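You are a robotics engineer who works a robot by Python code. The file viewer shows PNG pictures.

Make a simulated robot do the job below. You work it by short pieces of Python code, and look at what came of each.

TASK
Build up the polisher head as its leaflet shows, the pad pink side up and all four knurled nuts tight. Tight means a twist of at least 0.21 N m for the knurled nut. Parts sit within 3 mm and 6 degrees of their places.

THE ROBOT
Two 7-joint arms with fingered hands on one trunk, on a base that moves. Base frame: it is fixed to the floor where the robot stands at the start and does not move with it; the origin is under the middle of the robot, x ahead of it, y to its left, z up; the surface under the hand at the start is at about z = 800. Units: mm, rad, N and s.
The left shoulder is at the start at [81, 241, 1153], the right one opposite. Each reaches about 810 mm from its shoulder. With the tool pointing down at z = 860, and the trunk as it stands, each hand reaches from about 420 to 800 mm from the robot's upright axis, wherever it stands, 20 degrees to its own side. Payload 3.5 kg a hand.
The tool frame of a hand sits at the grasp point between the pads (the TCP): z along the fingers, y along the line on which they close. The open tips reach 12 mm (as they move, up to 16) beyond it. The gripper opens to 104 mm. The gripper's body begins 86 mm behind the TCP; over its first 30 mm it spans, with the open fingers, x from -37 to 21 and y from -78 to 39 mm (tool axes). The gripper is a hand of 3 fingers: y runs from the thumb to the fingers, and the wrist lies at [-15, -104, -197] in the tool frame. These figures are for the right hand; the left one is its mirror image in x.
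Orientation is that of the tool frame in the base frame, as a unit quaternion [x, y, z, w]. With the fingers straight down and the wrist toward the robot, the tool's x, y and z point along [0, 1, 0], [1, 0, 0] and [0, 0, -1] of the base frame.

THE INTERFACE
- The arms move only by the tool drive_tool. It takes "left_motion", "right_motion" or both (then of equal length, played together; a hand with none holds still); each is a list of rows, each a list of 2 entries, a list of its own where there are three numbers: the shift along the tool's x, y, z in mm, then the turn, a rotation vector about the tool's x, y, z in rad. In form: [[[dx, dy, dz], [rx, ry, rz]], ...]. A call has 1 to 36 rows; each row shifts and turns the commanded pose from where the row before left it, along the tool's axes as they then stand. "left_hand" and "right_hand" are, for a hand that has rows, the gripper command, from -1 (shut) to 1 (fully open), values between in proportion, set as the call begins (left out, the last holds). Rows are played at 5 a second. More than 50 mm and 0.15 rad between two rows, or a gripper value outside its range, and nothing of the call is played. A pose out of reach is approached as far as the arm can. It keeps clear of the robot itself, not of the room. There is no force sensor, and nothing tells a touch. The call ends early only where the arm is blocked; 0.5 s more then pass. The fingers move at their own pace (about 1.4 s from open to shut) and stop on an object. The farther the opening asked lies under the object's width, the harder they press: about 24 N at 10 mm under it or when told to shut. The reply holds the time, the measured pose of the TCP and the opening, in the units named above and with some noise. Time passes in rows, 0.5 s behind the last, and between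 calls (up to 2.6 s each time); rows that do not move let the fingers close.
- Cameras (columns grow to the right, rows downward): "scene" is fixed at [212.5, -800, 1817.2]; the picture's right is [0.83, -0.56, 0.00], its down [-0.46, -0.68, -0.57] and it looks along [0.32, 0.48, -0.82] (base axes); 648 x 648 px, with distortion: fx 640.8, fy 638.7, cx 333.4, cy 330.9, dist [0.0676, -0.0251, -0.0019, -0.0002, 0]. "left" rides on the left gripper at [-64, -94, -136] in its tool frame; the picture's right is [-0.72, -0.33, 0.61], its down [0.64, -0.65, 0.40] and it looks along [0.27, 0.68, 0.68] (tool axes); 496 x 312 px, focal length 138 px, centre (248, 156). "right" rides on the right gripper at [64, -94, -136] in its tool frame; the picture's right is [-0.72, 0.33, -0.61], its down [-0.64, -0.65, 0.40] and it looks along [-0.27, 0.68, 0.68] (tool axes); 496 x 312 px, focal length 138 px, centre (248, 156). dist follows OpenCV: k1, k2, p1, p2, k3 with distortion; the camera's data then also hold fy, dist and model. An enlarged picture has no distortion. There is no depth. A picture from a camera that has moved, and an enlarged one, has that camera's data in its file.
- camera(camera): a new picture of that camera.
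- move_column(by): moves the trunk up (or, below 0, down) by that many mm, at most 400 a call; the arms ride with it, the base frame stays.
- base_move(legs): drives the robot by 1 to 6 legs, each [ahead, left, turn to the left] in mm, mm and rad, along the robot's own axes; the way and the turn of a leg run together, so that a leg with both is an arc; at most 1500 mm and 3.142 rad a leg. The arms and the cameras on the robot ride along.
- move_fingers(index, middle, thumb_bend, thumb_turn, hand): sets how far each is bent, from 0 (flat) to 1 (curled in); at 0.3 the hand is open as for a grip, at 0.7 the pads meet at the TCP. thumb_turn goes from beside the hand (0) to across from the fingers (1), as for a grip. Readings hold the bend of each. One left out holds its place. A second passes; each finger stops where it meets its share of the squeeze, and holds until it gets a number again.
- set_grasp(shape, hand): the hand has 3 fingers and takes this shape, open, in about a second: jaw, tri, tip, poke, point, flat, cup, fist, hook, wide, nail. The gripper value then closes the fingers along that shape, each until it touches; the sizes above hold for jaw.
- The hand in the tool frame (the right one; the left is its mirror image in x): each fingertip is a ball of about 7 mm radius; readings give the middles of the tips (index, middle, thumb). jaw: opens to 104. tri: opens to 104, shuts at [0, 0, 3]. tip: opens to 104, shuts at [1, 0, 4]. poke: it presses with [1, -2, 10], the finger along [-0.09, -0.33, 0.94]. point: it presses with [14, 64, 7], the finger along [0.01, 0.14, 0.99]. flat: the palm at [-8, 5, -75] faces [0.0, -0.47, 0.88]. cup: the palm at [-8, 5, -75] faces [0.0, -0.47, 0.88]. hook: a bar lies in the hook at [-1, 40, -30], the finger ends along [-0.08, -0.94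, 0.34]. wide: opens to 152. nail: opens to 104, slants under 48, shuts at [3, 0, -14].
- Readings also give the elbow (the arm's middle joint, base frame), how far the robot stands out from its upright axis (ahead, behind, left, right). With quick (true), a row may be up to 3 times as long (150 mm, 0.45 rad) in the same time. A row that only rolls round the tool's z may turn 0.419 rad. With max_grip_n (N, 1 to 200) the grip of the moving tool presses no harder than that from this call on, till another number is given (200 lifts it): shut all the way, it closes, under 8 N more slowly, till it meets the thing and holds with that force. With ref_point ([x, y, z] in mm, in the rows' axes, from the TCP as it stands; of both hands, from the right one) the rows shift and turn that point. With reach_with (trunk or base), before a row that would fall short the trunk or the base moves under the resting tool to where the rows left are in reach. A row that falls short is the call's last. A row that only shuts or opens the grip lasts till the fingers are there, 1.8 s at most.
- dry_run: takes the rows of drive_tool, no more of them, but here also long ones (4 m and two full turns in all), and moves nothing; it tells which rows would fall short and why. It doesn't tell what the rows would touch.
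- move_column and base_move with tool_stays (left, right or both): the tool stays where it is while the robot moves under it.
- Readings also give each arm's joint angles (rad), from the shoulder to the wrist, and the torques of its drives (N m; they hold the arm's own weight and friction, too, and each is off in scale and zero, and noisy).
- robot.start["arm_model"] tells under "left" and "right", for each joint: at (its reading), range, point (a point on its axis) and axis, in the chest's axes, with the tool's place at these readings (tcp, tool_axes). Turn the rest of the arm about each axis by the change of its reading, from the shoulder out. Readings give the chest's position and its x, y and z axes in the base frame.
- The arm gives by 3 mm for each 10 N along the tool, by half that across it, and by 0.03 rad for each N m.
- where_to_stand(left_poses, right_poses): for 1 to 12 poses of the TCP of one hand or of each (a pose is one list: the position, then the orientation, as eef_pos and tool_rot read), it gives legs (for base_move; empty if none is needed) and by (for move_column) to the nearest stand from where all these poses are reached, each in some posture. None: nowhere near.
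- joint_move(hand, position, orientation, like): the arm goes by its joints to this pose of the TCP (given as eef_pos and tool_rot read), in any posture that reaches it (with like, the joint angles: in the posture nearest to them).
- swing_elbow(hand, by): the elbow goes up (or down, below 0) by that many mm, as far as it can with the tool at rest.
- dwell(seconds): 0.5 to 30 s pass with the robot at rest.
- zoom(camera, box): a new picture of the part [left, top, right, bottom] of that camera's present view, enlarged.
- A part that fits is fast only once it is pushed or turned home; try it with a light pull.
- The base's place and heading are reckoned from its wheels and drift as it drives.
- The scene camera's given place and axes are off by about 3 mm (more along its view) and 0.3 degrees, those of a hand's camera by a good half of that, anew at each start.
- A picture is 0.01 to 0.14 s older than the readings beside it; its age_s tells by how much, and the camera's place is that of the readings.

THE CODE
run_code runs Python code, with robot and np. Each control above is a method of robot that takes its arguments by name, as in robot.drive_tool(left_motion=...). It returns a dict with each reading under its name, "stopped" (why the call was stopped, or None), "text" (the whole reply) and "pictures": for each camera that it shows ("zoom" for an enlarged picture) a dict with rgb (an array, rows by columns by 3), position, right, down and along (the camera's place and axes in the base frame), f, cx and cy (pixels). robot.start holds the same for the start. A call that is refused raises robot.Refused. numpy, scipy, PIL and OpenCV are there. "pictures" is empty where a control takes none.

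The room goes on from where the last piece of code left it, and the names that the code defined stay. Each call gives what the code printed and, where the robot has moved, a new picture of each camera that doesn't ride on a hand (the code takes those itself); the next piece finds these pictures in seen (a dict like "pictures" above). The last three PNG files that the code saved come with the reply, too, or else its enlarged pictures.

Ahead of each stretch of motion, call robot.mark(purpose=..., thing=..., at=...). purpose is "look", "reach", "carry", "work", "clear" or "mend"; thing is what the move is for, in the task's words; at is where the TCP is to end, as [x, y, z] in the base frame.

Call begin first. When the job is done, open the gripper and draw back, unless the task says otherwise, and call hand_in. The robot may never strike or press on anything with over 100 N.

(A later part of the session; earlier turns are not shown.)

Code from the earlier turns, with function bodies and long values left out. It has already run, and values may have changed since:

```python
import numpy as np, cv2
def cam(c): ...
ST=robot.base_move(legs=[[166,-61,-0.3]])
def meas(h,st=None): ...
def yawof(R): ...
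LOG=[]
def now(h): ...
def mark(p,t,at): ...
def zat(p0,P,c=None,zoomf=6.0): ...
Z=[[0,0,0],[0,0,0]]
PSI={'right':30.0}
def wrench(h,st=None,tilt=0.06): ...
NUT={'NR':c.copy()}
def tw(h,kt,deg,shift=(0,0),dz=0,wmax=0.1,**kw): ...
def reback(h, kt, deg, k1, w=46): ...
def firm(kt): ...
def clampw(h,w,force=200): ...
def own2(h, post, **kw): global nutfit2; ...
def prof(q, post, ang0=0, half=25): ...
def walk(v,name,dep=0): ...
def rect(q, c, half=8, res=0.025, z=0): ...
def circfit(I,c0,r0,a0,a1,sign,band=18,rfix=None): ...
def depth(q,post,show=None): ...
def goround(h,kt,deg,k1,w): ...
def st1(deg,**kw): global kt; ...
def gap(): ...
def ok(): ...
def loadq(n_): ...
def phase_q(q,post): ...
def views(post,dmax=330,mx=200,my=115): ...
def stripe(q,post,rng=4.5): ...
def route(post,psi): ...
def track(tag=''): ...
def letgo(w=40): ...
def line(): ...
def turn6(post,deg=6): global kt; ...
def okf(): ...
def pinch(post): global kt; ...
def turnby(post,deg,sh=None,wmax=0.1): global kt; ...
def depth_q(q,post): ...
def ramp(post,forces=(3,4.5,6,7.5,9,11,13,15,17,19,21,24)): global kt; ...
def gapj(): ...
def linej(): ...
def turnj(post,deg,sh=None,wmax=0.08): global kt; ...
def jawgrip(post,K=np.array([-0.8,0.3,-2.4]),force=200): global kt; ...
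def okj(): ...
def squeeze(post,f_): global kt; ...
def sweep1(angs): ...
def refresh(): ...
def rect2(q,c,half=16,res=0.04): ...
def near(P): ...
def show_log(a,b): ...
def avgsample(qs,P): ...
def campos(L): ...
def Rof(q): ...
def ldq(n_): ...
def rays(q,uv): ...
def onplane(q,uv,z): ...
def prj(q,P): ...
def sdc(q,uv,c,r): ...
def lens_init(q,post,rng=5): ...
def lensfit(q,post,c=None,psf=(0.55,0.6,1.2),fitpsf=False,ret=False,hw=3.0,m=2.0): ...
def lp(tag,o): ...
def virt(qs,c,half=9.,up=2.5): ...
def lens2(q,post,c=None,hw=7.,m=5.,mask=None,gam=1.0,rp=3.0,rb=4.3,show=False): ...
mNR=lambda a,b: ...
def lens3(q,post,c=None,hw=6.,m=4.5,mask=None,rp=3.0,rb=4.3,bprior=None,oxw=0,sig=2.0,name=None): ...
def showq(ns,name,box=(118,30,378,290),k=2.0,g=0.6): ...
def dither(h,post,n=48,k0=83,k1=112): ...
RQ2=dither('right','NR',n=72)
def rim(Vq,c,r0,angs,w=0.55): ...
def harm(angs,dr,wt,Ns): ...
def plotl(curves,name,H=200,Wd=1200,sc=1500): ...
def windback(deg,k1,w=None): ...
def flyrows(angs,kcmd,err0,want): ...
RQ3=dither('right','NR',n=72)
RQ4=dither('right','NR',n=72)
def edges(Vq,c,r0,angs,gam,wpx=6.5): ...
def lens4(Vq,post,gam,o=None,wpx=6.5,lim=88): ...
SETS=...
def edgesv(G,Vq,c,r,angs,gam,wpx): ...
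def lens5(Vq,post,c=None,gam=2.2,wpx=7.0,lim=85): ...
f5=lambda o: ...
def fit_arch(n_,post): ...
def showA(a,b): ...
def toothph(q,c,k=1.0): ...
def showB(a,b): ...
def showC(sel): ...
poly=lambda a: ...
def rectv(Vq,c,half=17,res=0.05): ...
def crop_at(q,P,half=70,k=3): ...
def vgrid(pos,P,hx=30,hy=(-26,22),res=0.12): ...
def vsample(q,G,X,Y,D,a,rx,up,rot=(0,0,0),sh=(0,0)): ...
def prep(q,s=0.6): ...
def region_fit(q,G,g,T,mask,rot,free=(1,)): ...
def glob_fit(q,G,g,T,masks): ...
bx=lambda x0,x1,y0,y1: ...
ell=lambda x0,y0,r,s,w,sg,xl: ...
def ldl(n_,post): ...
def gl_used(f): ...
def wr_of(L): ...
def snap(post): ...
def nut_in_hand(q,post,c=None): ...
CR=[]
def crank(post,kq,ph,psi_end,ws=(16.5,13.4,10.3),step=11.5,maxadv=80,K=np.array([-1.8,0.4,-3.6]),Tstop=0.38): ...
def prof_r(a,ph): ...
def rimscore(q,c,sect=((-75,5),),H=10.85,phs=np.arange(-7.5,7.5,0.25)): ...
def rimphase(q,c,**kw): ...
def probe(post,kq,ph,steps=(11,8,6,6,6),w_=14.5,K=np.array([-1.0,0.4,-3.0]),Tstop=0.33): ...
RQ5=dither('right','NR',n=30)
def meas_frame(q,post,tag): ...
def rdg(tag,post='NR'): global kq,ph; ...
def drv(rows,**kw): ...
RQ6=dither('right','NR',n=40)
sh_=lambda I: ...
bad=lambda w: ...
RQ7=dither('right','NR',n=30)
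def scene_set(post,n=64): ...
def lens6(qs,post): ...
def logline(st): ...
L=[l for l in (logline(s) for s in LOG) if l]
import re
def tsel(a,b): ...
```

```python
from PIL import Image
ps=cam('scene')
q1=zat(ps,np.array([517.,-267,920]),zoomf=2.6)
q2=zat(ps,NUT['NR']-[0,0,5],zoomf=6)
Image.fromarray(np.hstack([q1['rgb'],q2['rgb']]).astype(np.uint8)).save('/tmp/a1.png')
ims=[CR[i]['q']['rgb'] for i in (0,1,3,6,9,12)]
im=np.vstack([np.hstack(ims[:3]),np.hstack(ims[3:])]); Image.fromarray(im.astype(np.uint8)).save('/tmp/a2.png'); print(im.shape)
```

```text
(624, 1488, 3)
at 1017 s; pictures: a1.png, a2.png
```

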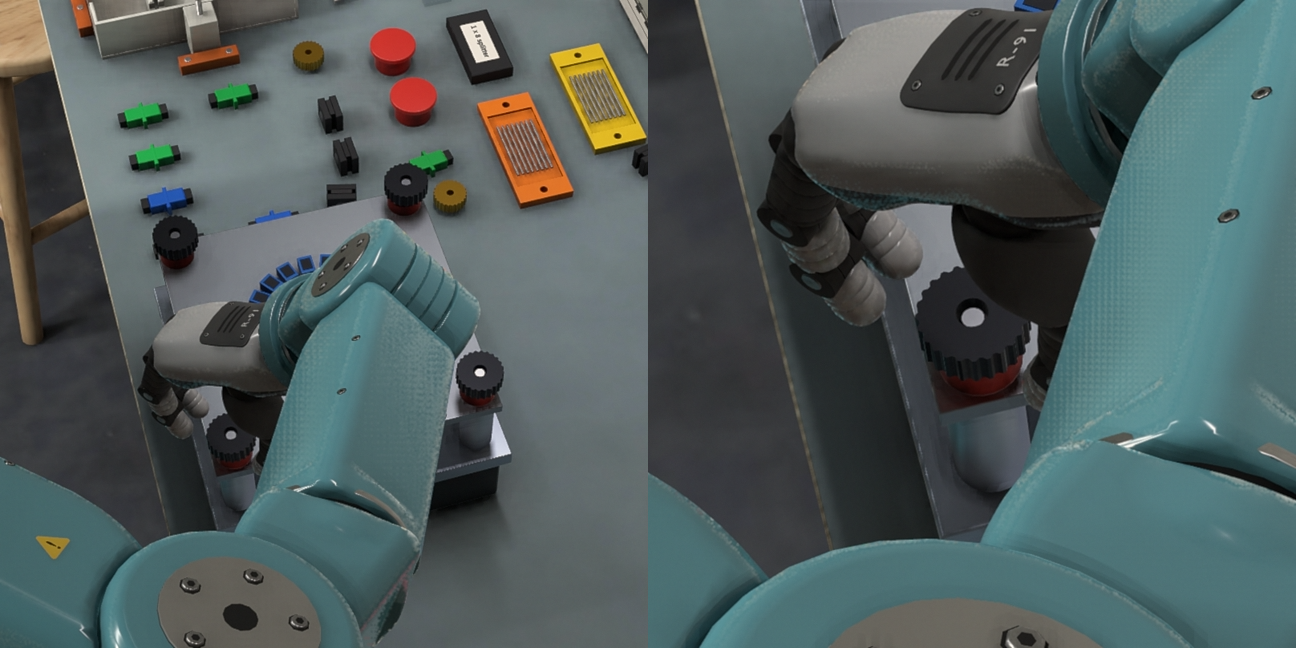

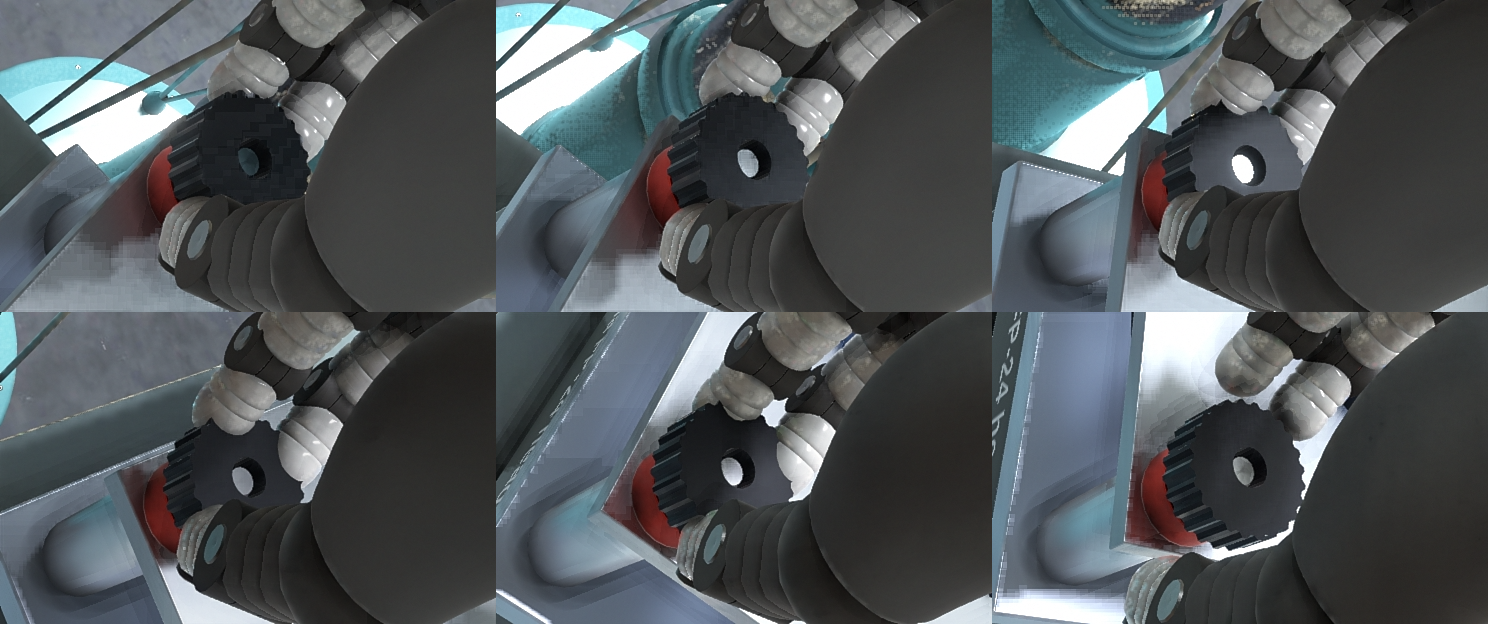

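```python
def loglineL(st):
    try:
        P=np.array(st['left_eef_pos']); 
        near=min(NUT,key=lambda p:np.linalg.norm(NUT[p][:2]-P[:2]))
        if np.linalg.norm(NUT[near][:2]-P[:2])>25 or P[2]>975: return None
        w=wrench('left',st)[0]; t=st['left_fingertips']; g=(t[0][1]+t[1][1])/2-t[2][1]-15
        _,R=meas('left',st)
        return '%6.1f %s %s yaw%5.0f w%4.1f g%4.1f I%3.0f,%3.0f,%2.0f M%3.0f,%3.0f,%2.0f T%3.0f,%3.0f,%2.0f z%5.1f F%5.1f %5.1f %5.1f T%5.2f %s'%(st['clock'],near,st['left_shape'][:3],yawof(R),st['left_gripper_width'],g,*t[0],*t[1],*t[2],P[2],w[0],w[1],w[2],w[5],st['stopped'] or '')
    except Exception as e:
        return None
LL=[l for l in (loglineL(s) for s in LOG) if l]
print('\n'.join(LL[-60:]))
for nm in ['SQ','SQ2','SQ3','SQ4','SQ5','RQ','RQ2','RQ3','RQ4','RQ5','RQ6','RQ7','LQ','LQ2','LQ3','SETS']:
    v=globals().get(nm); print(nm,type(v).__name__,(list(v.keys()) if isinstance(v,dict) else len(v)) if v is not None else None)
```

```text
144.6 NL jaw yaw -130 w10.0 g12.4 I -6, 11, 4 M 10, 15, 4 T  0,-15, 3 z973.4 F  0.5  -0.7  -0.8 T-0.11 
 146.4 NL jaw yaw -130 w10.0 g11.8 I -6, 11, 4 M 12, 12, 4 T -1,-15, 4 z905.8 F -0.9  -0.4  -1.3 T 0.04 
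 147.9 NL jaw yaw -130 w44.8 g43.8 I -6, 29, 4 M 11, 29, 4 T  1,-30, 3 z904.3 F  0.0  -0.4   0.3 T-0.04 
 165.3 FL jaw yaw  -70 w12.8 g 8.8 I -7,  9, 3 M 12, 13, 4 T -0,-13, 2 z972.7 F  1.1   0.4   0.6 T 0.01 
 167.3 FL jaw yaw  -70 w13.0 g 9.6 I -7,  9, 3 M 10, 13, 3 T -1,-14, 3 z903.0 F  1.8   2.5   5.7 T 0.01 
 168.8 FL jaw yaw  -70 w45.9 g45.7 I -6, 30, 4 M 11, 30, 4 T  1,-30, 3 z902.5 F  0.4   0.7   2.0 T 0.08 
 440.3 FL jaw yaw   45 w15.4 g11.9 I -6, 13, 2 M 11,  9, 2 T -0,-16, 3 z962.4 F -0.3   0.8   0.1 T 0.04 
 441.1 FL jaw yaw   45 w15.4 g11.9 I -6, 13, 2 M 11,  9, 2 T -0,-16, 3 z961.9 F -0.4   0.4   0.9 T 0.03 
 442.2 FL jaw yaw   45 w13.8 g 9.5 I -7, 15, 4 M 11,  9, 2 T  2,-13, 3 z958.5 F  0.0   1.6   3.5 T 0.09 
 443.6 FL jaw yaw   20 w12.6 g10.2 I -6, 15, 4 M 11,  8, 2 T  0,-14, 3 z959.1 F  0.8   0.2   1.8 T 0.15 
 444.5 FL jaw yaw   20 w12.3 g10.2 I -6, 15, 4 M 11,  8, 2 T  0,-14, 3 z957.7 F  0.6  -0.3   0.7 T 0.06 
 445.4 FL jaw yaw   21 w12.0 g10.1 I -6, 15, 4 M 10,  8, 2 T  0,-14, 3 z953.1 F  1.3   0.4  -0.0 T 0.17 
 446.5 FL jaw yaw   21 w11.8 g10.1 I -5, 15, 4 M 11,  8, 2 T  1,-14, 2 z949.5 F  3.1   1.4   0.8 T 0.19 
 448.9 FL jaw yaw   25 w46.0 g47.2 I -7, 30, 4 M 11, 30, 4 T  0,-32, 3 z945.9 F  0.3   0.5  -0.3 T-0.02 
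 449.8 FL jaw yaw   25 w46.0 g47.2 I -7, 30, 4 M 11, 30, 4 T  0,-32, 3 z948.1 F  0.0  -0.5  -0.4 T-0.01 
 454.6 FL jaw yaw -152 w19.1 g20.5 I -6, 18, 4 M 11, 15, 3 T -1,-19, 3 z948.3 F  4.0  -5.5   1.1 T 0.09 
 458.7 FL jaw yaw   25 w46.4 g46.2 I -5, 30, 5 M 11, 30, 3 T -0,-31, 3 z949.1 F -0.2  -0.2  -0.2 T-0.07 
 459.3 FL jaw yaw   25 w46.4 g46.2 I -5, 30, 5 M 11, 30, 3 T -0,-31, 3 z946.7 F -0.2   0.1   0.6 T 0.02 
 463.6 FL jaw yaw -152 w21.2 g19.6 I -7, 17, 4 M 12, 16, 3 T -1,-18, 3 z946.4 F  3.4  -2.3  -0.7 T 0.08 
 467.8 FL jaw yaw   25 w46.3 g46.4 I -6, 29, 4 M 11, 30, 4 T -0,-32, 3 z947.6 F -0.4   0.0   0.7 T 0.02 
 472.4 FL jaw yaw -152 w21.0 g19.8 I -8, 18, 4 M 11, 16, 4 T -1,-18, 2 z946.1 F  8.8  -2.0   2.2 T 0.02 
 476.7 FL jaw yaw   25 w45.6 g46.0 I -6, 30, 4 M 11, 31, 4 T  1,-31, 2 z946.5 F  0.1   0.7   1.1 T-0.05 
 480.9 FL jaw yaw -152 w22.6 g19.6 I -7, 18, 3 M 11, 17, 4 T -1,-17, 2 z945.0 F  4.7  -1.9   1.0 T 0.01 
 485.1 FL jaw yaw   25 w46.0 g45.2 I -6, 30, 4 M 11, 30, 5 T  1,-30, 3 z945.3 F -0.7  -0.3   0.9 T-0.00 
 489.5 FL jaw yaw -152 w18.9 g19.8 I -5, 15, 3 M 11, 14, 5 T -0,-20, 4 z944.9 F -0.3  -1.8   0.3 T-0.06 
 493.7 FL jaw yaw   25 w44.8 g46.2 I -6, 30, 4 M 11, 30, 4 T  1,-31, 4 z944.5 F -0.8   0.1   0.6 T-0.12 
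 497.9 FL jaw yaw -152 w18.1 g18.5 I -7, 15, 5 M 11, 17, 4 T -0,-18, 2 z943.8 F  7.8  -3.5   3.4 T-0.07 
 502.1 FL jaw yaw   25 w45.7 g45.4 I -7, 30, 3 M 11, 29, 5 T  0,-31, 3 z944.5 F -0.2   0.5   0.9 T 0.09 
 505.5 FL jaw yaw  -85 w15.0 g10.5 I -7, 14, 4 M 12, 10, 3 T -3,-13, 1 z944.7 F  1.7   1.8  -0.1 T 0.18 
 508.2 FL jaw yaw  -60 w45.0 g46.3 I -6, 30, 4 M 11, 30, 5 T  0,-31, 3 z943.3 F -0.4   0.2   0.6 T 0.01 
 509.9 FL jaw yaw  -60 w19.9 g20.8 I -6, 18, 4 M 11, 15, 4 T  0,-19, 2 z941.0 F -0.5  -0.7  -1.1 T-0.03 
 511.5 FL jaw yaw  -80 w19.9 g22.2 I -6, 18, 4 M 10, 15, 4 T -3,-21, 3 z940.9 F -4.4   2.2   1.9 T 0.16 
 512.7 FL jaw yaw  -93 w14.3 g16.4 I -9, 15, 4 M 14, 14, 4 T -7,-17, 3 z943.4 F -4.2   5.6   3.8 T 0.09 
 513.8 FL jaw yaw -106 w13.1 g14.2 I -8, 14, 4 M 14, 12, 4 T -8,-17, 3 z942.6 F -2.0   6.1   2.2 T 0.13 
SQ dict ['NR', 'FR', 'FL', 'NL']
SQ2 dict ['NR', 'FR', 'FL', 'NL']
SQ3 dict ['FL', 'NL']
SQ4 list 32
SQ5 dict ['FL', 'NL', 'FR']
RQ list 24
RQ2 list 72
RQ3 list 72
RQ4 list 72
RQ5 list 30
RQ6 list 40
RQ7 list 30
LQ dict ['NR', 'NL']
LQ2 list 6
LQ3 list 5
SETS dict ['NR963', 'NR967', 'NR970', 'NR973', 'sFR', 'sFL', 'sNL']
at 1017 s; pictures: none, as the robot has not moved
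```

```python
import cv2
def overlay(q,c,circs,scale=2):
    im=cv2.resize(np.clip(255*(q['rgb']/255.)**0.7,0,255).astype(np.uint8),None,fx=scale,fy=scale,interpolation=cv2.INTER_CUBIC)
    for (r,z,col) in circs:
        for a in np.radians(np.arange(0,360,10)):
            X=np.array([c[0]+r*np.cos(a),c[1]+r*np.sin(a),z]); d=X-np.array(q['position'])
            u=q['cx']+q['f']*(d@np.array(q['right']))/(d@np.array(q['along'])); v=q['cy']+q['f']*(d@np.array(q['down']))/(d@np.array(q['along']))
            cv2.circle(im,(int(round(u*scale)),int(round(v*scale))),1,col,-1)
    return im
q=zat(ps,NUT['FR']-[0,0,10],zoomf=6)
c=NUT['FR']
im=overlay(q,c,[(14.2,945.8,(255,255,0)),(14.2,934.8,(0,255,0)),(11,925,(0,255,255)),(11,922,(255,0,255))])
Image.fromarray(im[350:950,350:950]).resize((1100,1100)).save('/tmp/a3.png')
q=CR[12]['q']; c2,_=lens_init(q,'NR',rng=6); print(c2)
im=overlay(q,c2,[(14.2,c2[2],(255,255,0)),(14.2,c2[2]-11,(0,255,0)),(11,c2[2]-20.8,(0,255,255)),(11,c2[2]-23.8,(255,0,255))],scale=3)
Image.fromarray(im).save('/tmp/a4.png')
```

```text
[ 416.01594539 -321.8071026   945.8       ]
at 1017 s; pictures: a3.png, a4.png
```

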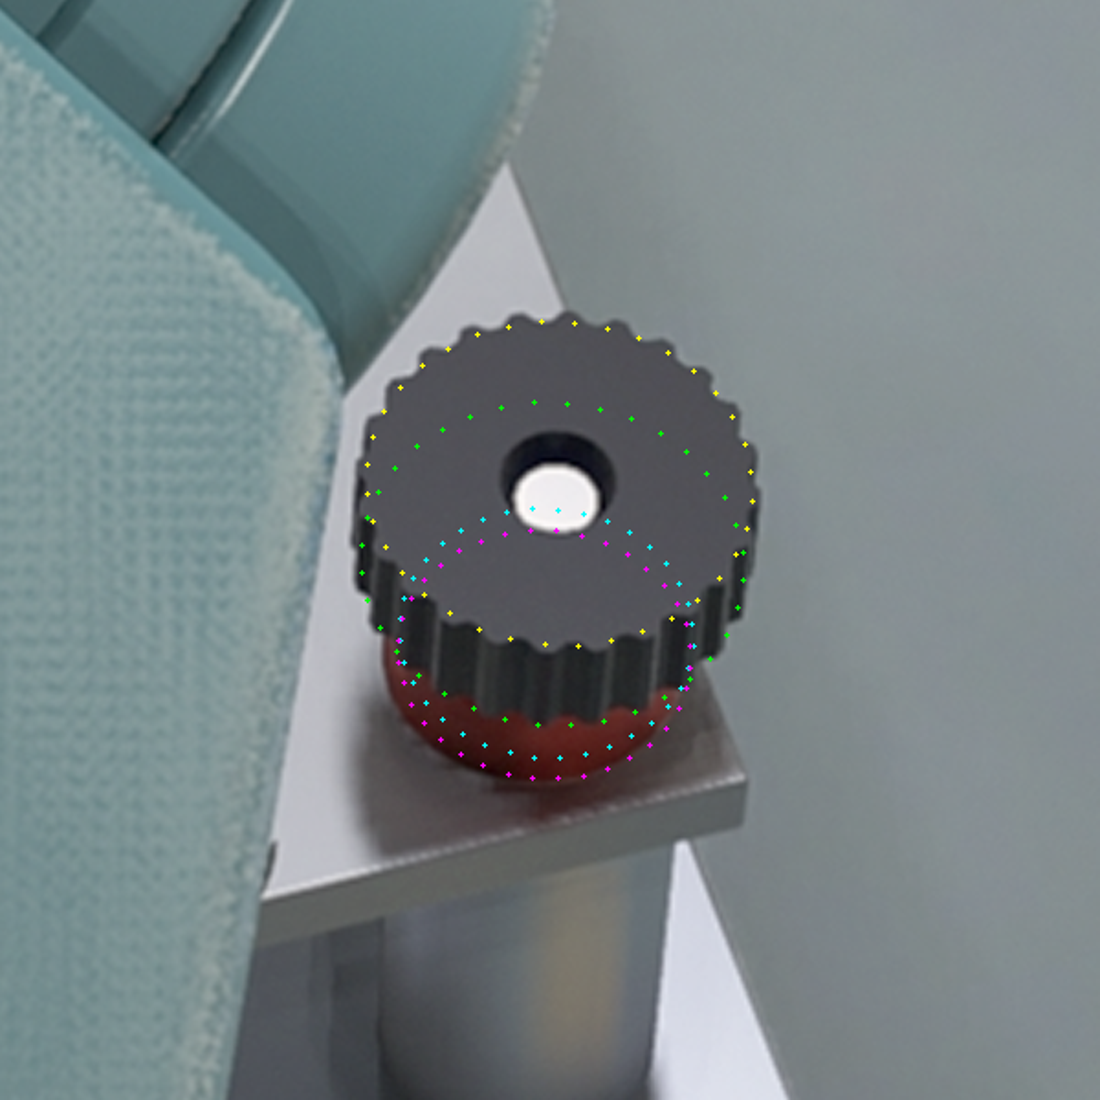

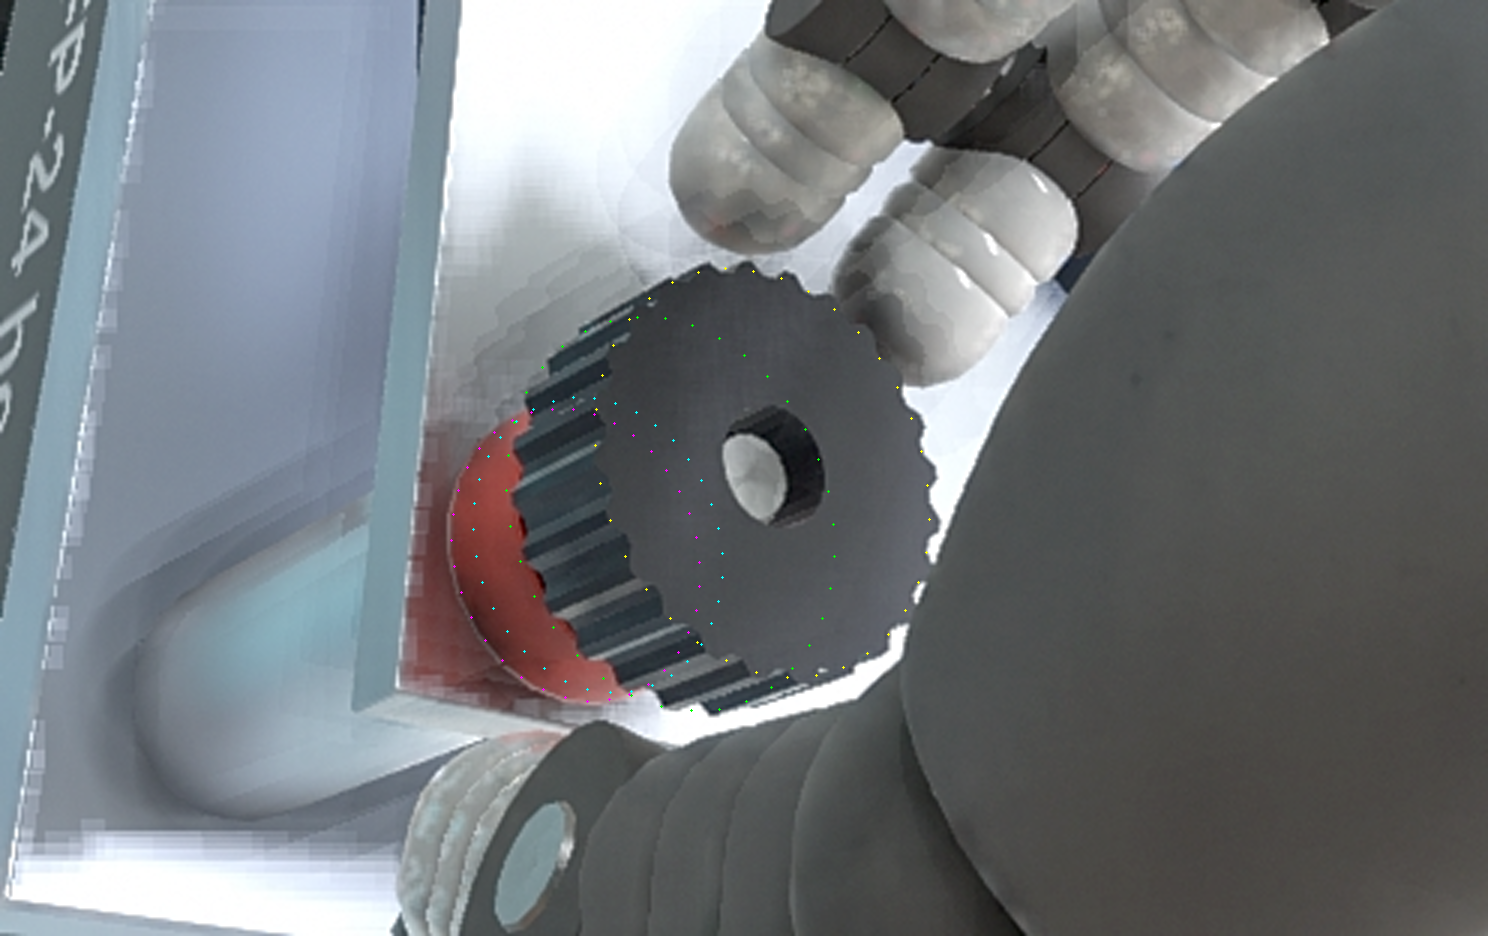

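```python
KL=np.array([-1.4,0.4,-8.5])
kq,ph,am,o,q=snap('NR'); print(kq,ph,PSI['right'])
d=kq-KL; P,R=now('right'); mark('reach','knurled nut',P+R@d)
rows=[[(d*np.array([0.6,0.6,0.35])).tolist(),[0,0,0]],[(d*np.array([0.35,0.35,0.45])).tolist(),[0,0,0]],[(d*np.array([0.05,0.05,0.2])).tolist(),[0,0,0]]]
drv(rows,right_hand=-1+2*40/104,max_grip_n=200); rdg('low')
print(ST['right_eef_pos']); Image.fromarray(CR[-1]['q']['rgb'].astype(np.uint8)).resize((992,624)).save('/tmp/a5.png')
track('before')
```

```text
[-7.99233317  2.42225279  6.05930077] 1.3734367626385922 114
low t1018.2 psi 114 w41.1 gap 40.2 I6,27 M-11,28 T-0.3,-28 F 0.9 -0.5 -0.6 T -0.06 | k [-2.5  0.4 -9.3] ph 1.3(2.3) dph -0.0 d 2.78(0.03)
[415.8, -321.9, 937.3]
left tcp [638.3  36.9 984.4] read [636.7  36.5 983.8] yaw -85.4
before 1018.2 NL -5.2(2.6,50) NR 5.3(0.4,50) FR 1.4(1.1,45) FL -6.5(1.1,50)
at 1018 s; pictures: scene, a5.png
```

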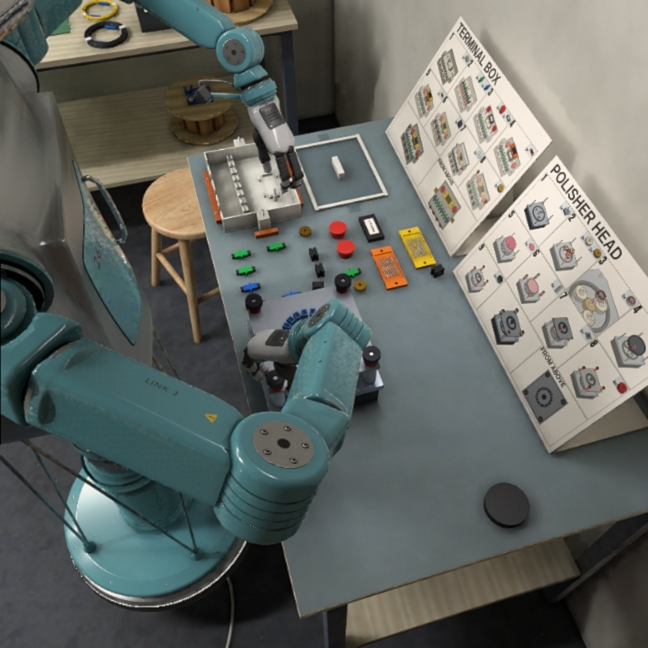

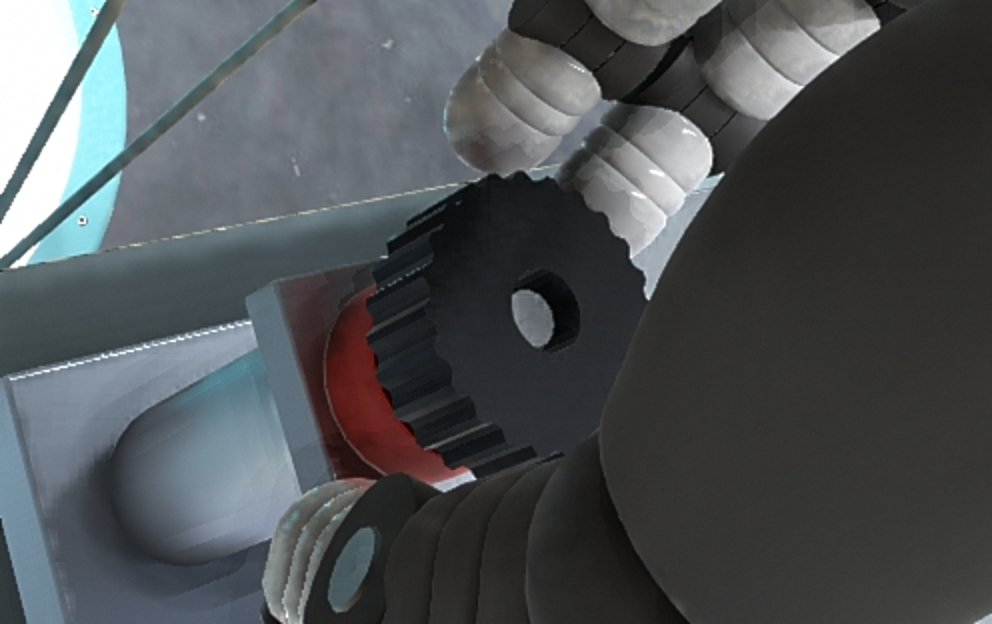

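```python
def lowturn(K,w_=14.5,step=10,nmax=7,maxadv=24,psi_end=32,Tstop=0.34):
    global kq,ph
    tot=0
    def rd(tag,lo_):
        nonlocal tot
        p0=ph; w=rdg(tag); adv=((p0-ph)-lo_)%15+lo_; tot+=adv; print('      adv %.1f tot %.1f z %.1f'%(adv,tot,ST['right_eef_pos'][2])); return w,adv
    d=0.9*(kq-K); mark('work','knurled nut',now('right')[0]+now('right')[1]@d)
    r=drv([[d.tolist(),[0,0,0]],Z,Z],right_hand=-1+2*w_/104,max_grip_n=200); w,adv=rd('grip',-7.5); why='steps done'; Ts=[]; slow=0
    try:
        for i in range(nmax):
            if r['stopped']: why='blocked'; break
            if gapj()<9 or abs(w[2])>15 or np.hypot(w[0],w[1])>13: why='pads slid'; break
            s_=step if (not Ts or Ts[-1]<0.24) else 6
            if PSI['right']-s_<psi_end: why='range'; break
            sh=np.clip(0.3*(kq-K)*[1,1,0]-np.array([0.12,0.12,0.0])*w[:3],-0.7,0.7); a=float(np.radians(s_))
            r=drv([[sh.tolist(),[0,0,a/2]],[[0,0,0],[0,0,a/2]]],ref_point=[float(kq[0]),float(kq[1]),0.]); PSI['right']-=s_
            w,adv=rd('turn',-(15-s_)/2-1); Ts.append(w[5])
            if len(Ts)>1 and (Ts[-1]>=Tstop and Ts[-2]>=0.25 or Ts[-1]>=Tstop+0.08): why='twist shown'; break
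            if tot>=maxadv and Ts[-1]>0.2: why='advance reached'; break
            slow=slow+1 if (adv<2 and Ts[-1]<0.2) else 0
            if slow>=4: why='stalled'; break
    finally:
        letgo(40)
    print(why); rd('open',-7.5); return tot
tot=lowturn(np.array([-1.4,0.4,-9.0]))
track('after')
ims=[c['q']['rgb'] for c in CR[-9:]]
while len(ims)<9: ims.append(ims[-1]*0)
Image.fromarray(np.vstack([np.hstack(ims[i:i+3]) for i in (0,3,6)]).astype(np.uint8)).save('/tmp/a6.png')
```

```text
grip t1019.3 psi 114 w19.0 gap 9.6 I7,11 M-12,14 T1.3,-12 F -3.8 3.4 -11.1 T 0.08 | k [ -3.9   2.6 -12.2] ph -2.4(0.9) dph -3.7 d 2.64(0.03)
      adv 3.7 tot 3.7 z 934.2
turn t1020.5 psi 104 w15.6 gap 16.9 I6,14 M-11,14 T0.2,-18 F -2.9 1.5 -7.0 T 0.06 | k [ -3.2   0.2 -10.8] ph 2.5(1.2) dph +4.8 d 2.61(0.02)
      adv 10.2 tot 13.9 z 935.4
turn t1021.8 psi 94 w16.0 gap 16.9 I6,14 M-13,15 T-0.7,-17 F -1.7 2.5 -6.7 T 0.12 | k [ -2.2   0.3 -11. ] ph -0.1(1.1) dph -2.6 d 2.59(0.02)
      adv 2.6 tot 16.4 z 935.6
turn t1023.0 psi 84 w15.2 gap 17.4 I6,15 M-11,14 T-1.5,-18 F 0.6 1.6 -6.1 T 0.09 | k [ -1.   -0.2 -10.4] ph -3.3(1.8) dph -3.2 d 2.59(0.03)
      adv 3.2 tot 19.6 z 934.8
turn t1024.0 psi 74 w15.4 gap 17.3 I6,15 M-11,15 T-4.4,-17 F 4.5 0.1 -6.1 T 0.18 | k [-0.5  0.1 -9.7] ph -3.2(2.5) dph +0.1 d 2.61(0.03)
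      adv -0.1 tot 19.6 z 937.1
turn t1025.2 psi 64 w16.2 gap 17.8 I6,15 M-11,15 T-3.9,-18 F 4.1 0.6 -5.6 T 0.21 | k [ -0.2  -0.7 -10.1] ph -6.0(2.3) dph -2.7 d 2.61(0.04)
      adv 2.7 tot 22.3 z 937.3
turn t1026.4 psi 54 w14.7 gap 17.8 I7,15 M-10,15 T-4.3,-18 F 3.0 1.3 -5.2 T 0.20 | k [-0.7  0.6 -9.1] ph 3.3(2.0) dph -5.7 d 2.57(0.03)
      adv 5.7 tot 28.0 z 936.9
turn t1027.6 psi 44 w14.8 gap 16.9 I7,14 M-10,15 T-3.4,-17 F 0.8 1.7 -5.5 T 0.01 | k [-1.2  1.  -9.6] ph -4.0(1.6) dph -7.3 d 2.56(0.02)
      adv 7.3 tot 35.3 z 938.0
steps done
open t1028.8 psi 44 w39.0 gap 39.5 I6,27 M-11,27 T-0.1,-28 F -0.4 -0.3 0.4 T 0.06 | k [-1.3  0.1 -8.4] ph -6.1(2.1) dph -2.1 d 2.80(0.03)
      adv 2.1 tot 37.4 z 937.6
left tcp [637.9  36.8 984.1] read [636.5  36.1 984.9] yaw -85.4
after 1028.8 NL -3.0(2.9,50) NR 6.8(2.8,26) FR 0.9(1.0,44) FL -3.5(1.1,50)
at 1029 s; pictures: scene, a6.png
```

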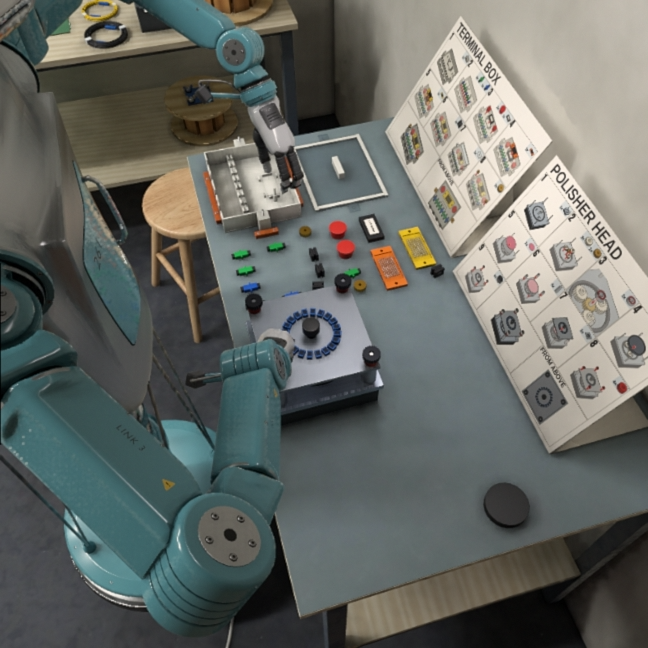

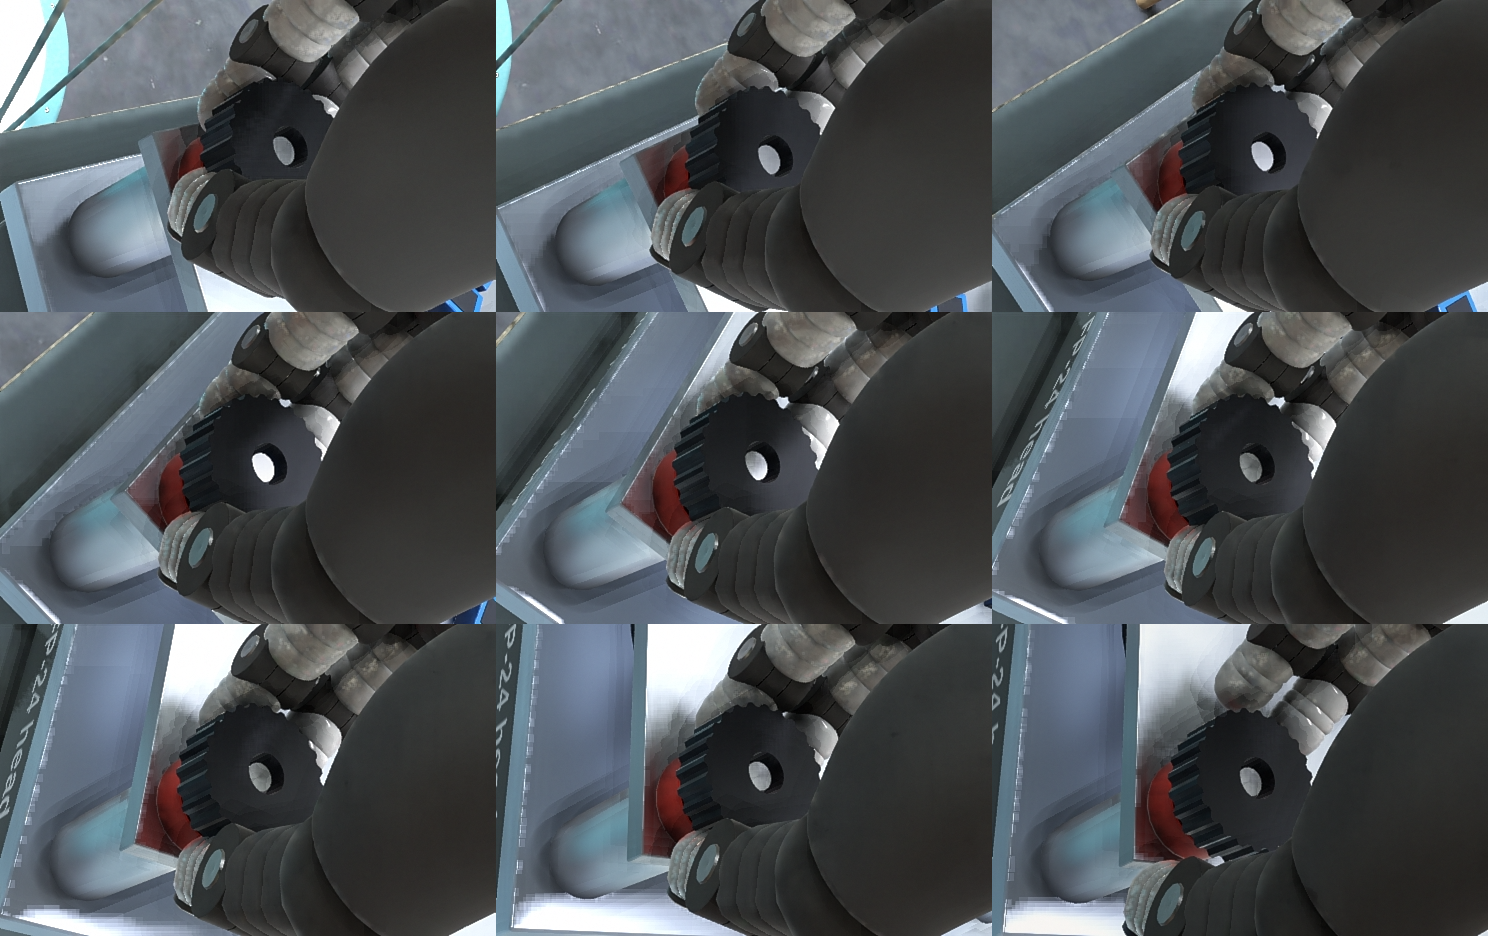

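```python
RQ8=dither('right','NR',40)
for nm,qs in [('RQ2',RQ2),('RQ3',RQ3),('RQ4',RQ4),('RQ5',RQ5),('RQ6',RQ6),('RQ7',RQ7),('RQ8',RQ8)]+[(k,v) for k,v in SETS.items() if k.startswith('NR')]:
    try:
        q0=qs[0]; dv=np.array(q0['position'])-NUT['NR']
        o=lens5(virt(qs[:40],NUT['NR']),'NR'); 
        print(nm,len(qs),'cam az %.0f el %.1f dist %.0f'%(np.degrees(np.arctan2(dv[1],dv[0])),np.degrees(np.arctan2(dv[2],np.hypot(*dv[:2]))),np.linalg.norm(dv)),f5(o), 'ph %.1f'%np.mean([toothph(q,o['c'],0.997)[0] for q in qs[:5]]))
    except Exception as e: print(nm,'err',e)
```

```text
right tcp [ 416.  -318.8  938. ] read [ 415.9 -319.2  937.6] yaw 44.2
RQ2 72 cam az -131 el 49.5 dist 174 d 2.748 k 1.0045 rms 0.011 dp 0.002 el 49.3 az 49 (252, 76, 18) ph -2.6
RQ3 72 cam az -131 el 48.8 dist 173 d 2.708 k 1.0041 rms 0.011 dp -0.000 el 48.7 az 49 (254, 75, 19) ph -3.9
RQ4 72 cam az -143 el 49.4 dist 172 d 2.770 k 1.0052 rms 0.011 dp 0.000 el 49.0 az 37 (227, 47, 16) ph 5.1
RQ5 30 cam az -53 el 51.4 dist 181 d 2.813 k 0.9939 rms 0.014 dp 0.003 el 51.7 az 127 (172, 41, 11) ph -3.0
RQ6 40 cam az -55 el 49.3 dist 173 d 2.808 k 0.9903 rms 0.014 dp 0.004 el 49.4 az 125 (214, 50, 11) ph 0.3
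RQ7 30 cam az -100 el 50.3 dist 184 d 2.777 k 0.9954 rms 0.011 dp 0.002 el 50.3 az 79 (127, 44, 14) ph 1.6
RQ8 40 cam az -170 el 49.2 dist 170 d 2.752 k 0.9958 rms 0.012 dp 0.001 el 49.3 az 10 (148, 39, 10) ph -6.2
NR963 err string indices must be integers, not 'str'
NR967 err string indices must be integers, not 'str'
NR970 err string indices must be integers, not 'str'
NR973 err string indices must be integers, not 'str'
at 1029 s; pictures: 8939_zoom.png, 8940_zoom.png, 8941_zoom.png
```

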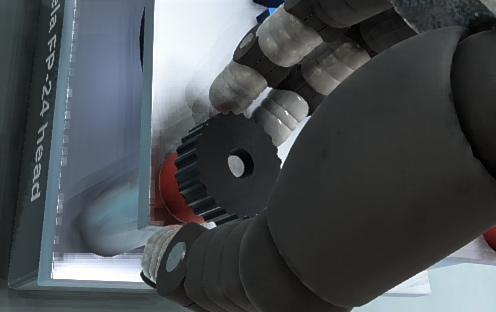

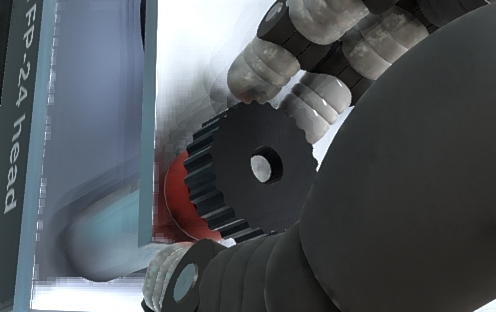

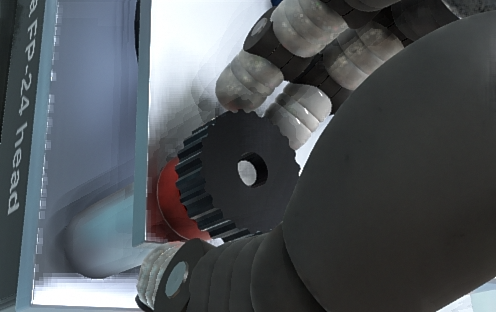

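```python
kt=kq.copy(); windback(70,np.array([-1.4,0.4,-7.5]),w=42); rdg('back')
ps=cam('scene'); S6=scene_set('NR',64); o=lens6(S6,'NR'); print('scene NR',f5(o),'ph %.1f across %.3f'%(o['ph'],o['across']))
RQ9=dither('right','NR',40); o=lens5(virt(RQ9,NUT['NR']),'NR'); print('right',f5(o))
Image.fromarray(np.hstack([S6[0]['rgb'],S6[1]['rgb']]).astype(np.uint8)).save('/tmp/a7.png')
```

```text
None
back t1031.1 psi 114 w40.9 gap 41.0 I6,28 M-11,28 T-0.1,-28 F 0.1 0.2 0.2 T -0.03 | k [-2.1  0.9 -6.9] ph -6.5(2.5) dph -0.4 d 2.78(0.03)
scene NR d 2.793 k 0.9980 rms 0.017 dp -0.001 el 59.0 az 67 (140, 31, 5) ph -6.2 across -0.053
right tcp [ 416.4 -322.1  939.5] read [ 416.5 -321.8  939. ] yaw 114.6
right d 2.774 k 0.9988 rms 0.010 dp 0.001 el 48.7 az 81 (116, 41, 14)
at 1031 s; pictures: scene, a7.png
```

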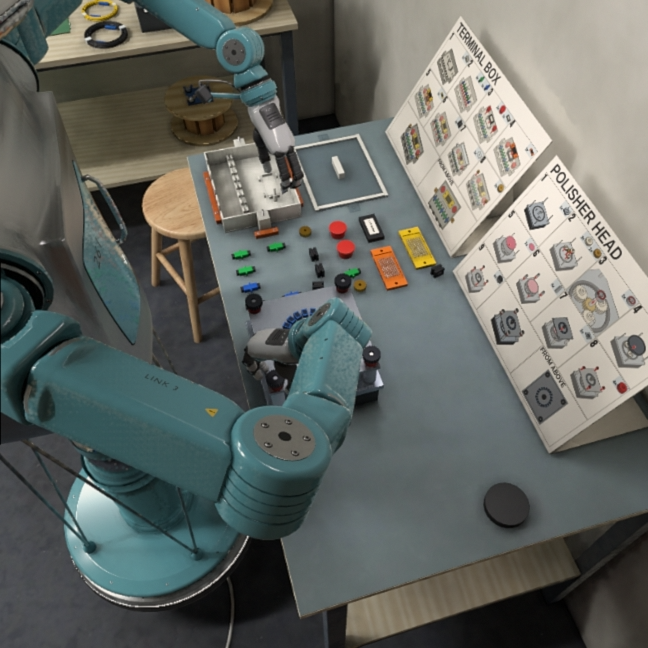

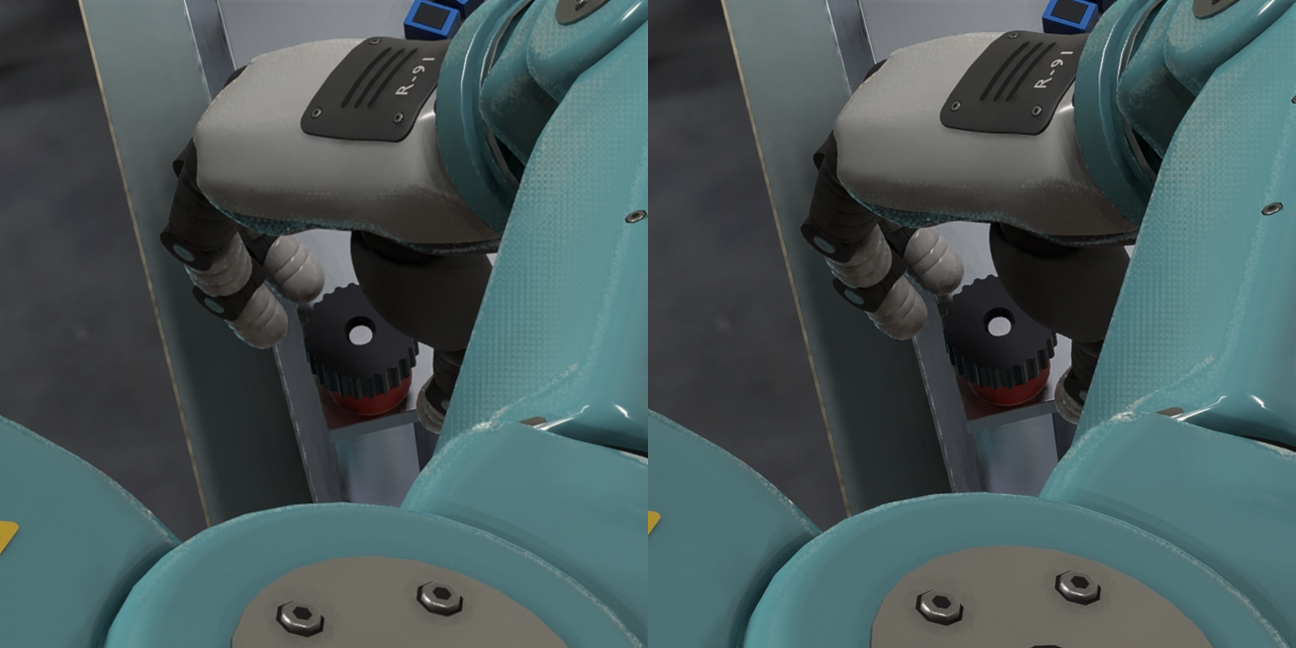

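```python
def dacross(q,post='NR'):
    c,_=lens_init(q,post,rng=6); Vq=virt([q],c); o=lens5(Vq,post,c=c); c=o['c']; a0=np.radians(o['az']); G=Vq['rgb'].astype(float).mean(2); k=o['k']
    thp=np.radians(np.arange(-85,85.1,2.)); e1=edgesv(G,Vq,c-[0,0,o['d']*k],k*3.03*poly(a0+thp),a0+thp,2.2,7)[0]; px=np.linalg.lstsq(np.c_[np.cos(thp),np.sin(thp),np.ones(len(thp))],e1,rcond=None)[0]
    thb=np.radians(np.r_[np.arange(-42,42.1,2.),np.arange(150,210.1,1.5)]); e2=edgesv(G,Vq,c,k*4.39,a0+thb,2.2,7)[0]; bx_=np.linalg.lstsq(np.c_[np.cos(thb),np.sin(thb),np.ones(len(thb))],e2,rcond=None)[0]
    return o,bx_[1]-px[1]
for c in CR:
    try:
        o,ac=dacross(c['q']); print('%.1f az %4.0f d %.3f across %.2f k %.3f rms %.3f | ph %.1f F %s kz %.1f'%(c['clock'],o['az'],o['d'],ac,o['k'],o['rms'],c['ph'],np.round(c['w'][[0,1,2,5]],2),c['kq'][2]))
    except Exception as e: print(c['clock'],'err',e)
```

```text
982.9 az  141 d 2.844 across 0.21 k 1.014 rms 0.121 | ph 5.3 F [ 0.31  2.87 -0.89 -0.02] kz -2.2
983.7 az  130 d 2.797 across 0.01 k 0.991 rms 0.053 | ph 4.0 F [-0.51  3.6   3.14  0.06] kz -3.8
984.4 az  118 d 2.748 across -0.02 k 0.994 rms 0.036 | ph 1.8 F [-2.57  2.4   1.49  0.03] kz -3.2
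985.2 az  106 d 2.623 across 0.04 k 0.999 rms 0.047 | ph -0.8 F [-2.68  4.01  1.31  0.14] kz -3.0
986.0 az   95 d 2.699 across -0.03 k 1.000 rms 0.034 | ph -1.4 F [-1.73  3.22  1.49  0.13] kz -2.1
986.8 az   83 d 2.748 across -0.11 k 1.003 rms 0.032 | ph -0.0 F [-3.79  8.07 10.73  0.12] kz 0.2
987.7 az   72 d 2.763 across -0.03 k 0.993 rms 0.026 | ph 6.8 F [-3.33  6.81 12.89  0.19] kz 0.4
988.7 az   60 d 2.662 across -0.05 k 0.988 rms 0.023 | ph -2.4 F [-2.14  4.46  9.62  0.14] kz -1.8
989.5 az   49 d 2.594 across -0.02 k 0.991 rms 0.035 | ph -6.5 F [ 6.25  0.21 12.37  0.04] kz -0.7
990.5 az   37 d 2.694 across -0.08 k 0.984 rms 0.038 | ph -4.8 F [ 5.14  0.65  7.84 -0.15] kz -1.8
991.5 az   26 d 2.690 across -0.08 k 0.993 rms 0.033 | ph -3.1 F [ 1.83 -0.84  7.53 -0.06] kz -1.6
992.2 az   14 d 2.677 across -0.04 k 0.993 rms 0.034 | ph -4.7 F [-1.7   2.39  9.23  0.11] kz -2.2
993.3 az   14 d 2.780 across -0.04 k 0.987 rms 0.028 | ph -6.3 F [ 0.26  0.83  0.7  -0.02] kz -4.7
996.6 az   67 d 2.690 across -0.04 k 0.989 rms 0.022 | ph -0.2 F [ 5.41  1.99  8.54 -0.06] kz -2.2
997.9 az   67 d 2.767 across -0.02 k 0.986 rms 0.022 | ph 2.5 F [-0.1   0.13 -0.06 -0.01] kz -4.9
1002.2 az  124 d 2.796 across -0.06 k 0.998 rms 0.026 | ph -3.4 F [ 0.34  0.19  0.81 -0.04] kz -2.1
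1004.0 az  126 d 2.780 across -0.09 k 1.009 rms 0.033 | ph 1.6 F [ 4.65  4.08 20.99 -0.03] kz 5.6
1005.3 az  125 d 2.862 across -0.06 k 0.988 rms 0.033 | ph 0.4 F [ 0.49  0.05 -0.68 -0.02] kz -4.3
1006.4 az  125 d 2.755 across -0.02 k 0.992 rms 0.025 | ph 0.4 F [0.15 1.74 2.66 0.04] kz -2.7
1007.6 az  134 d 2.833 across -0.10 k 0.987 rms 0.089 | ph 0.6 F [-0.15  1.76  3.3  -0.  ] kz -2.4
1008.7 az  145 d 2.813 across -0.02 k 1.003 rms 0.082 | ph 0.8 F [-3.58  1.3   6.09  0.01] kz -1.5
1009.9 az  157 d 2.630 across -0.20 k 0.968 rms 0.120 | ph 1.0 F [-3.83  0.68  4.46 -0.07] kz -2.5
1011.1 az  168 d 2.618 across -0.06 k 0.970 rms 0.108 | ph 2.3 F [1.33 0.45 4.49 0.02] kz -1.3
1016.7 az   79 d 2.791 across -0.04 k 0.992 rms 0.028 | ph 1.4 F [-0.13  0.14  0.02 -0.04] kz 6.1
1018.2 az   80 d 2.778 across -0.03 k 0.991 rms 0.032 | ph 1.3 F [ 0.85 -0.5  -0.59 -0.06] kz -9.3
1019.3 az   81 d 2.640 across -0.05 k 1.001 rms 0.031 | ph -2.4 F [ -3.78   3.38 -11.09   0.08] kz -12.2
1020.5 az   71 d 2.607 across -0.05 k 0.993 rms 0.023 | ph 2.5 F [-2.86  1.5  -7.03  0.06] kz -10.8
1021.8 az   61 d 2.593 across -0.06 k 0.987 rms 0.025 | ph -0.1 F [-1.7   2.52 -6.65  0.12] kz -11.0
1023.0 az   51 d 2.586 across -0.05 k 0.990 rms 0.030 | ph -3.3 F [ 0.56  1.56 -6.08  0.09] kz -10.4
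1024.0 az   41 d 2.608 across -0.05 k 0.986 rms 0.029 | ph -3.2 F [ 4.49  0.1  -6.06  0.18] kz -9.7
1025.2 az   31 d 2.612 across -0.09 k 0.986 rms 0.035 | ph -6.0 F [ 4.15  0.6  -5.63  0.21] kz -10.1
1026.4 az   21 d 2.569 across -0.06 k 0.995 rms 0.025 | ph 3.3 F [ 2.98  1.28 -5.16  0.2 ] kz -9.1
1027.6 az   10 d 2.561 across -0.08 k 0.992 rms 0.024 | ph -4.0 F [ 0.83  1.66 -5.54  0.01] kz -9.6
1028.8 az   10 d 2.797 across -0.05 k 0.991 rms 0.034 | ph -6.1 F [-0.44 -0.31  0.39  0.06] kz -8.4
1031.1 az   81 d 2.777 across -0.05 k 0.992 rms 0.027 | ph -6.5 F [ 0.14  0.24  0.23 -0.03] kz -6.9
at 1031 s; pictures: none, as the robot has not moved
```

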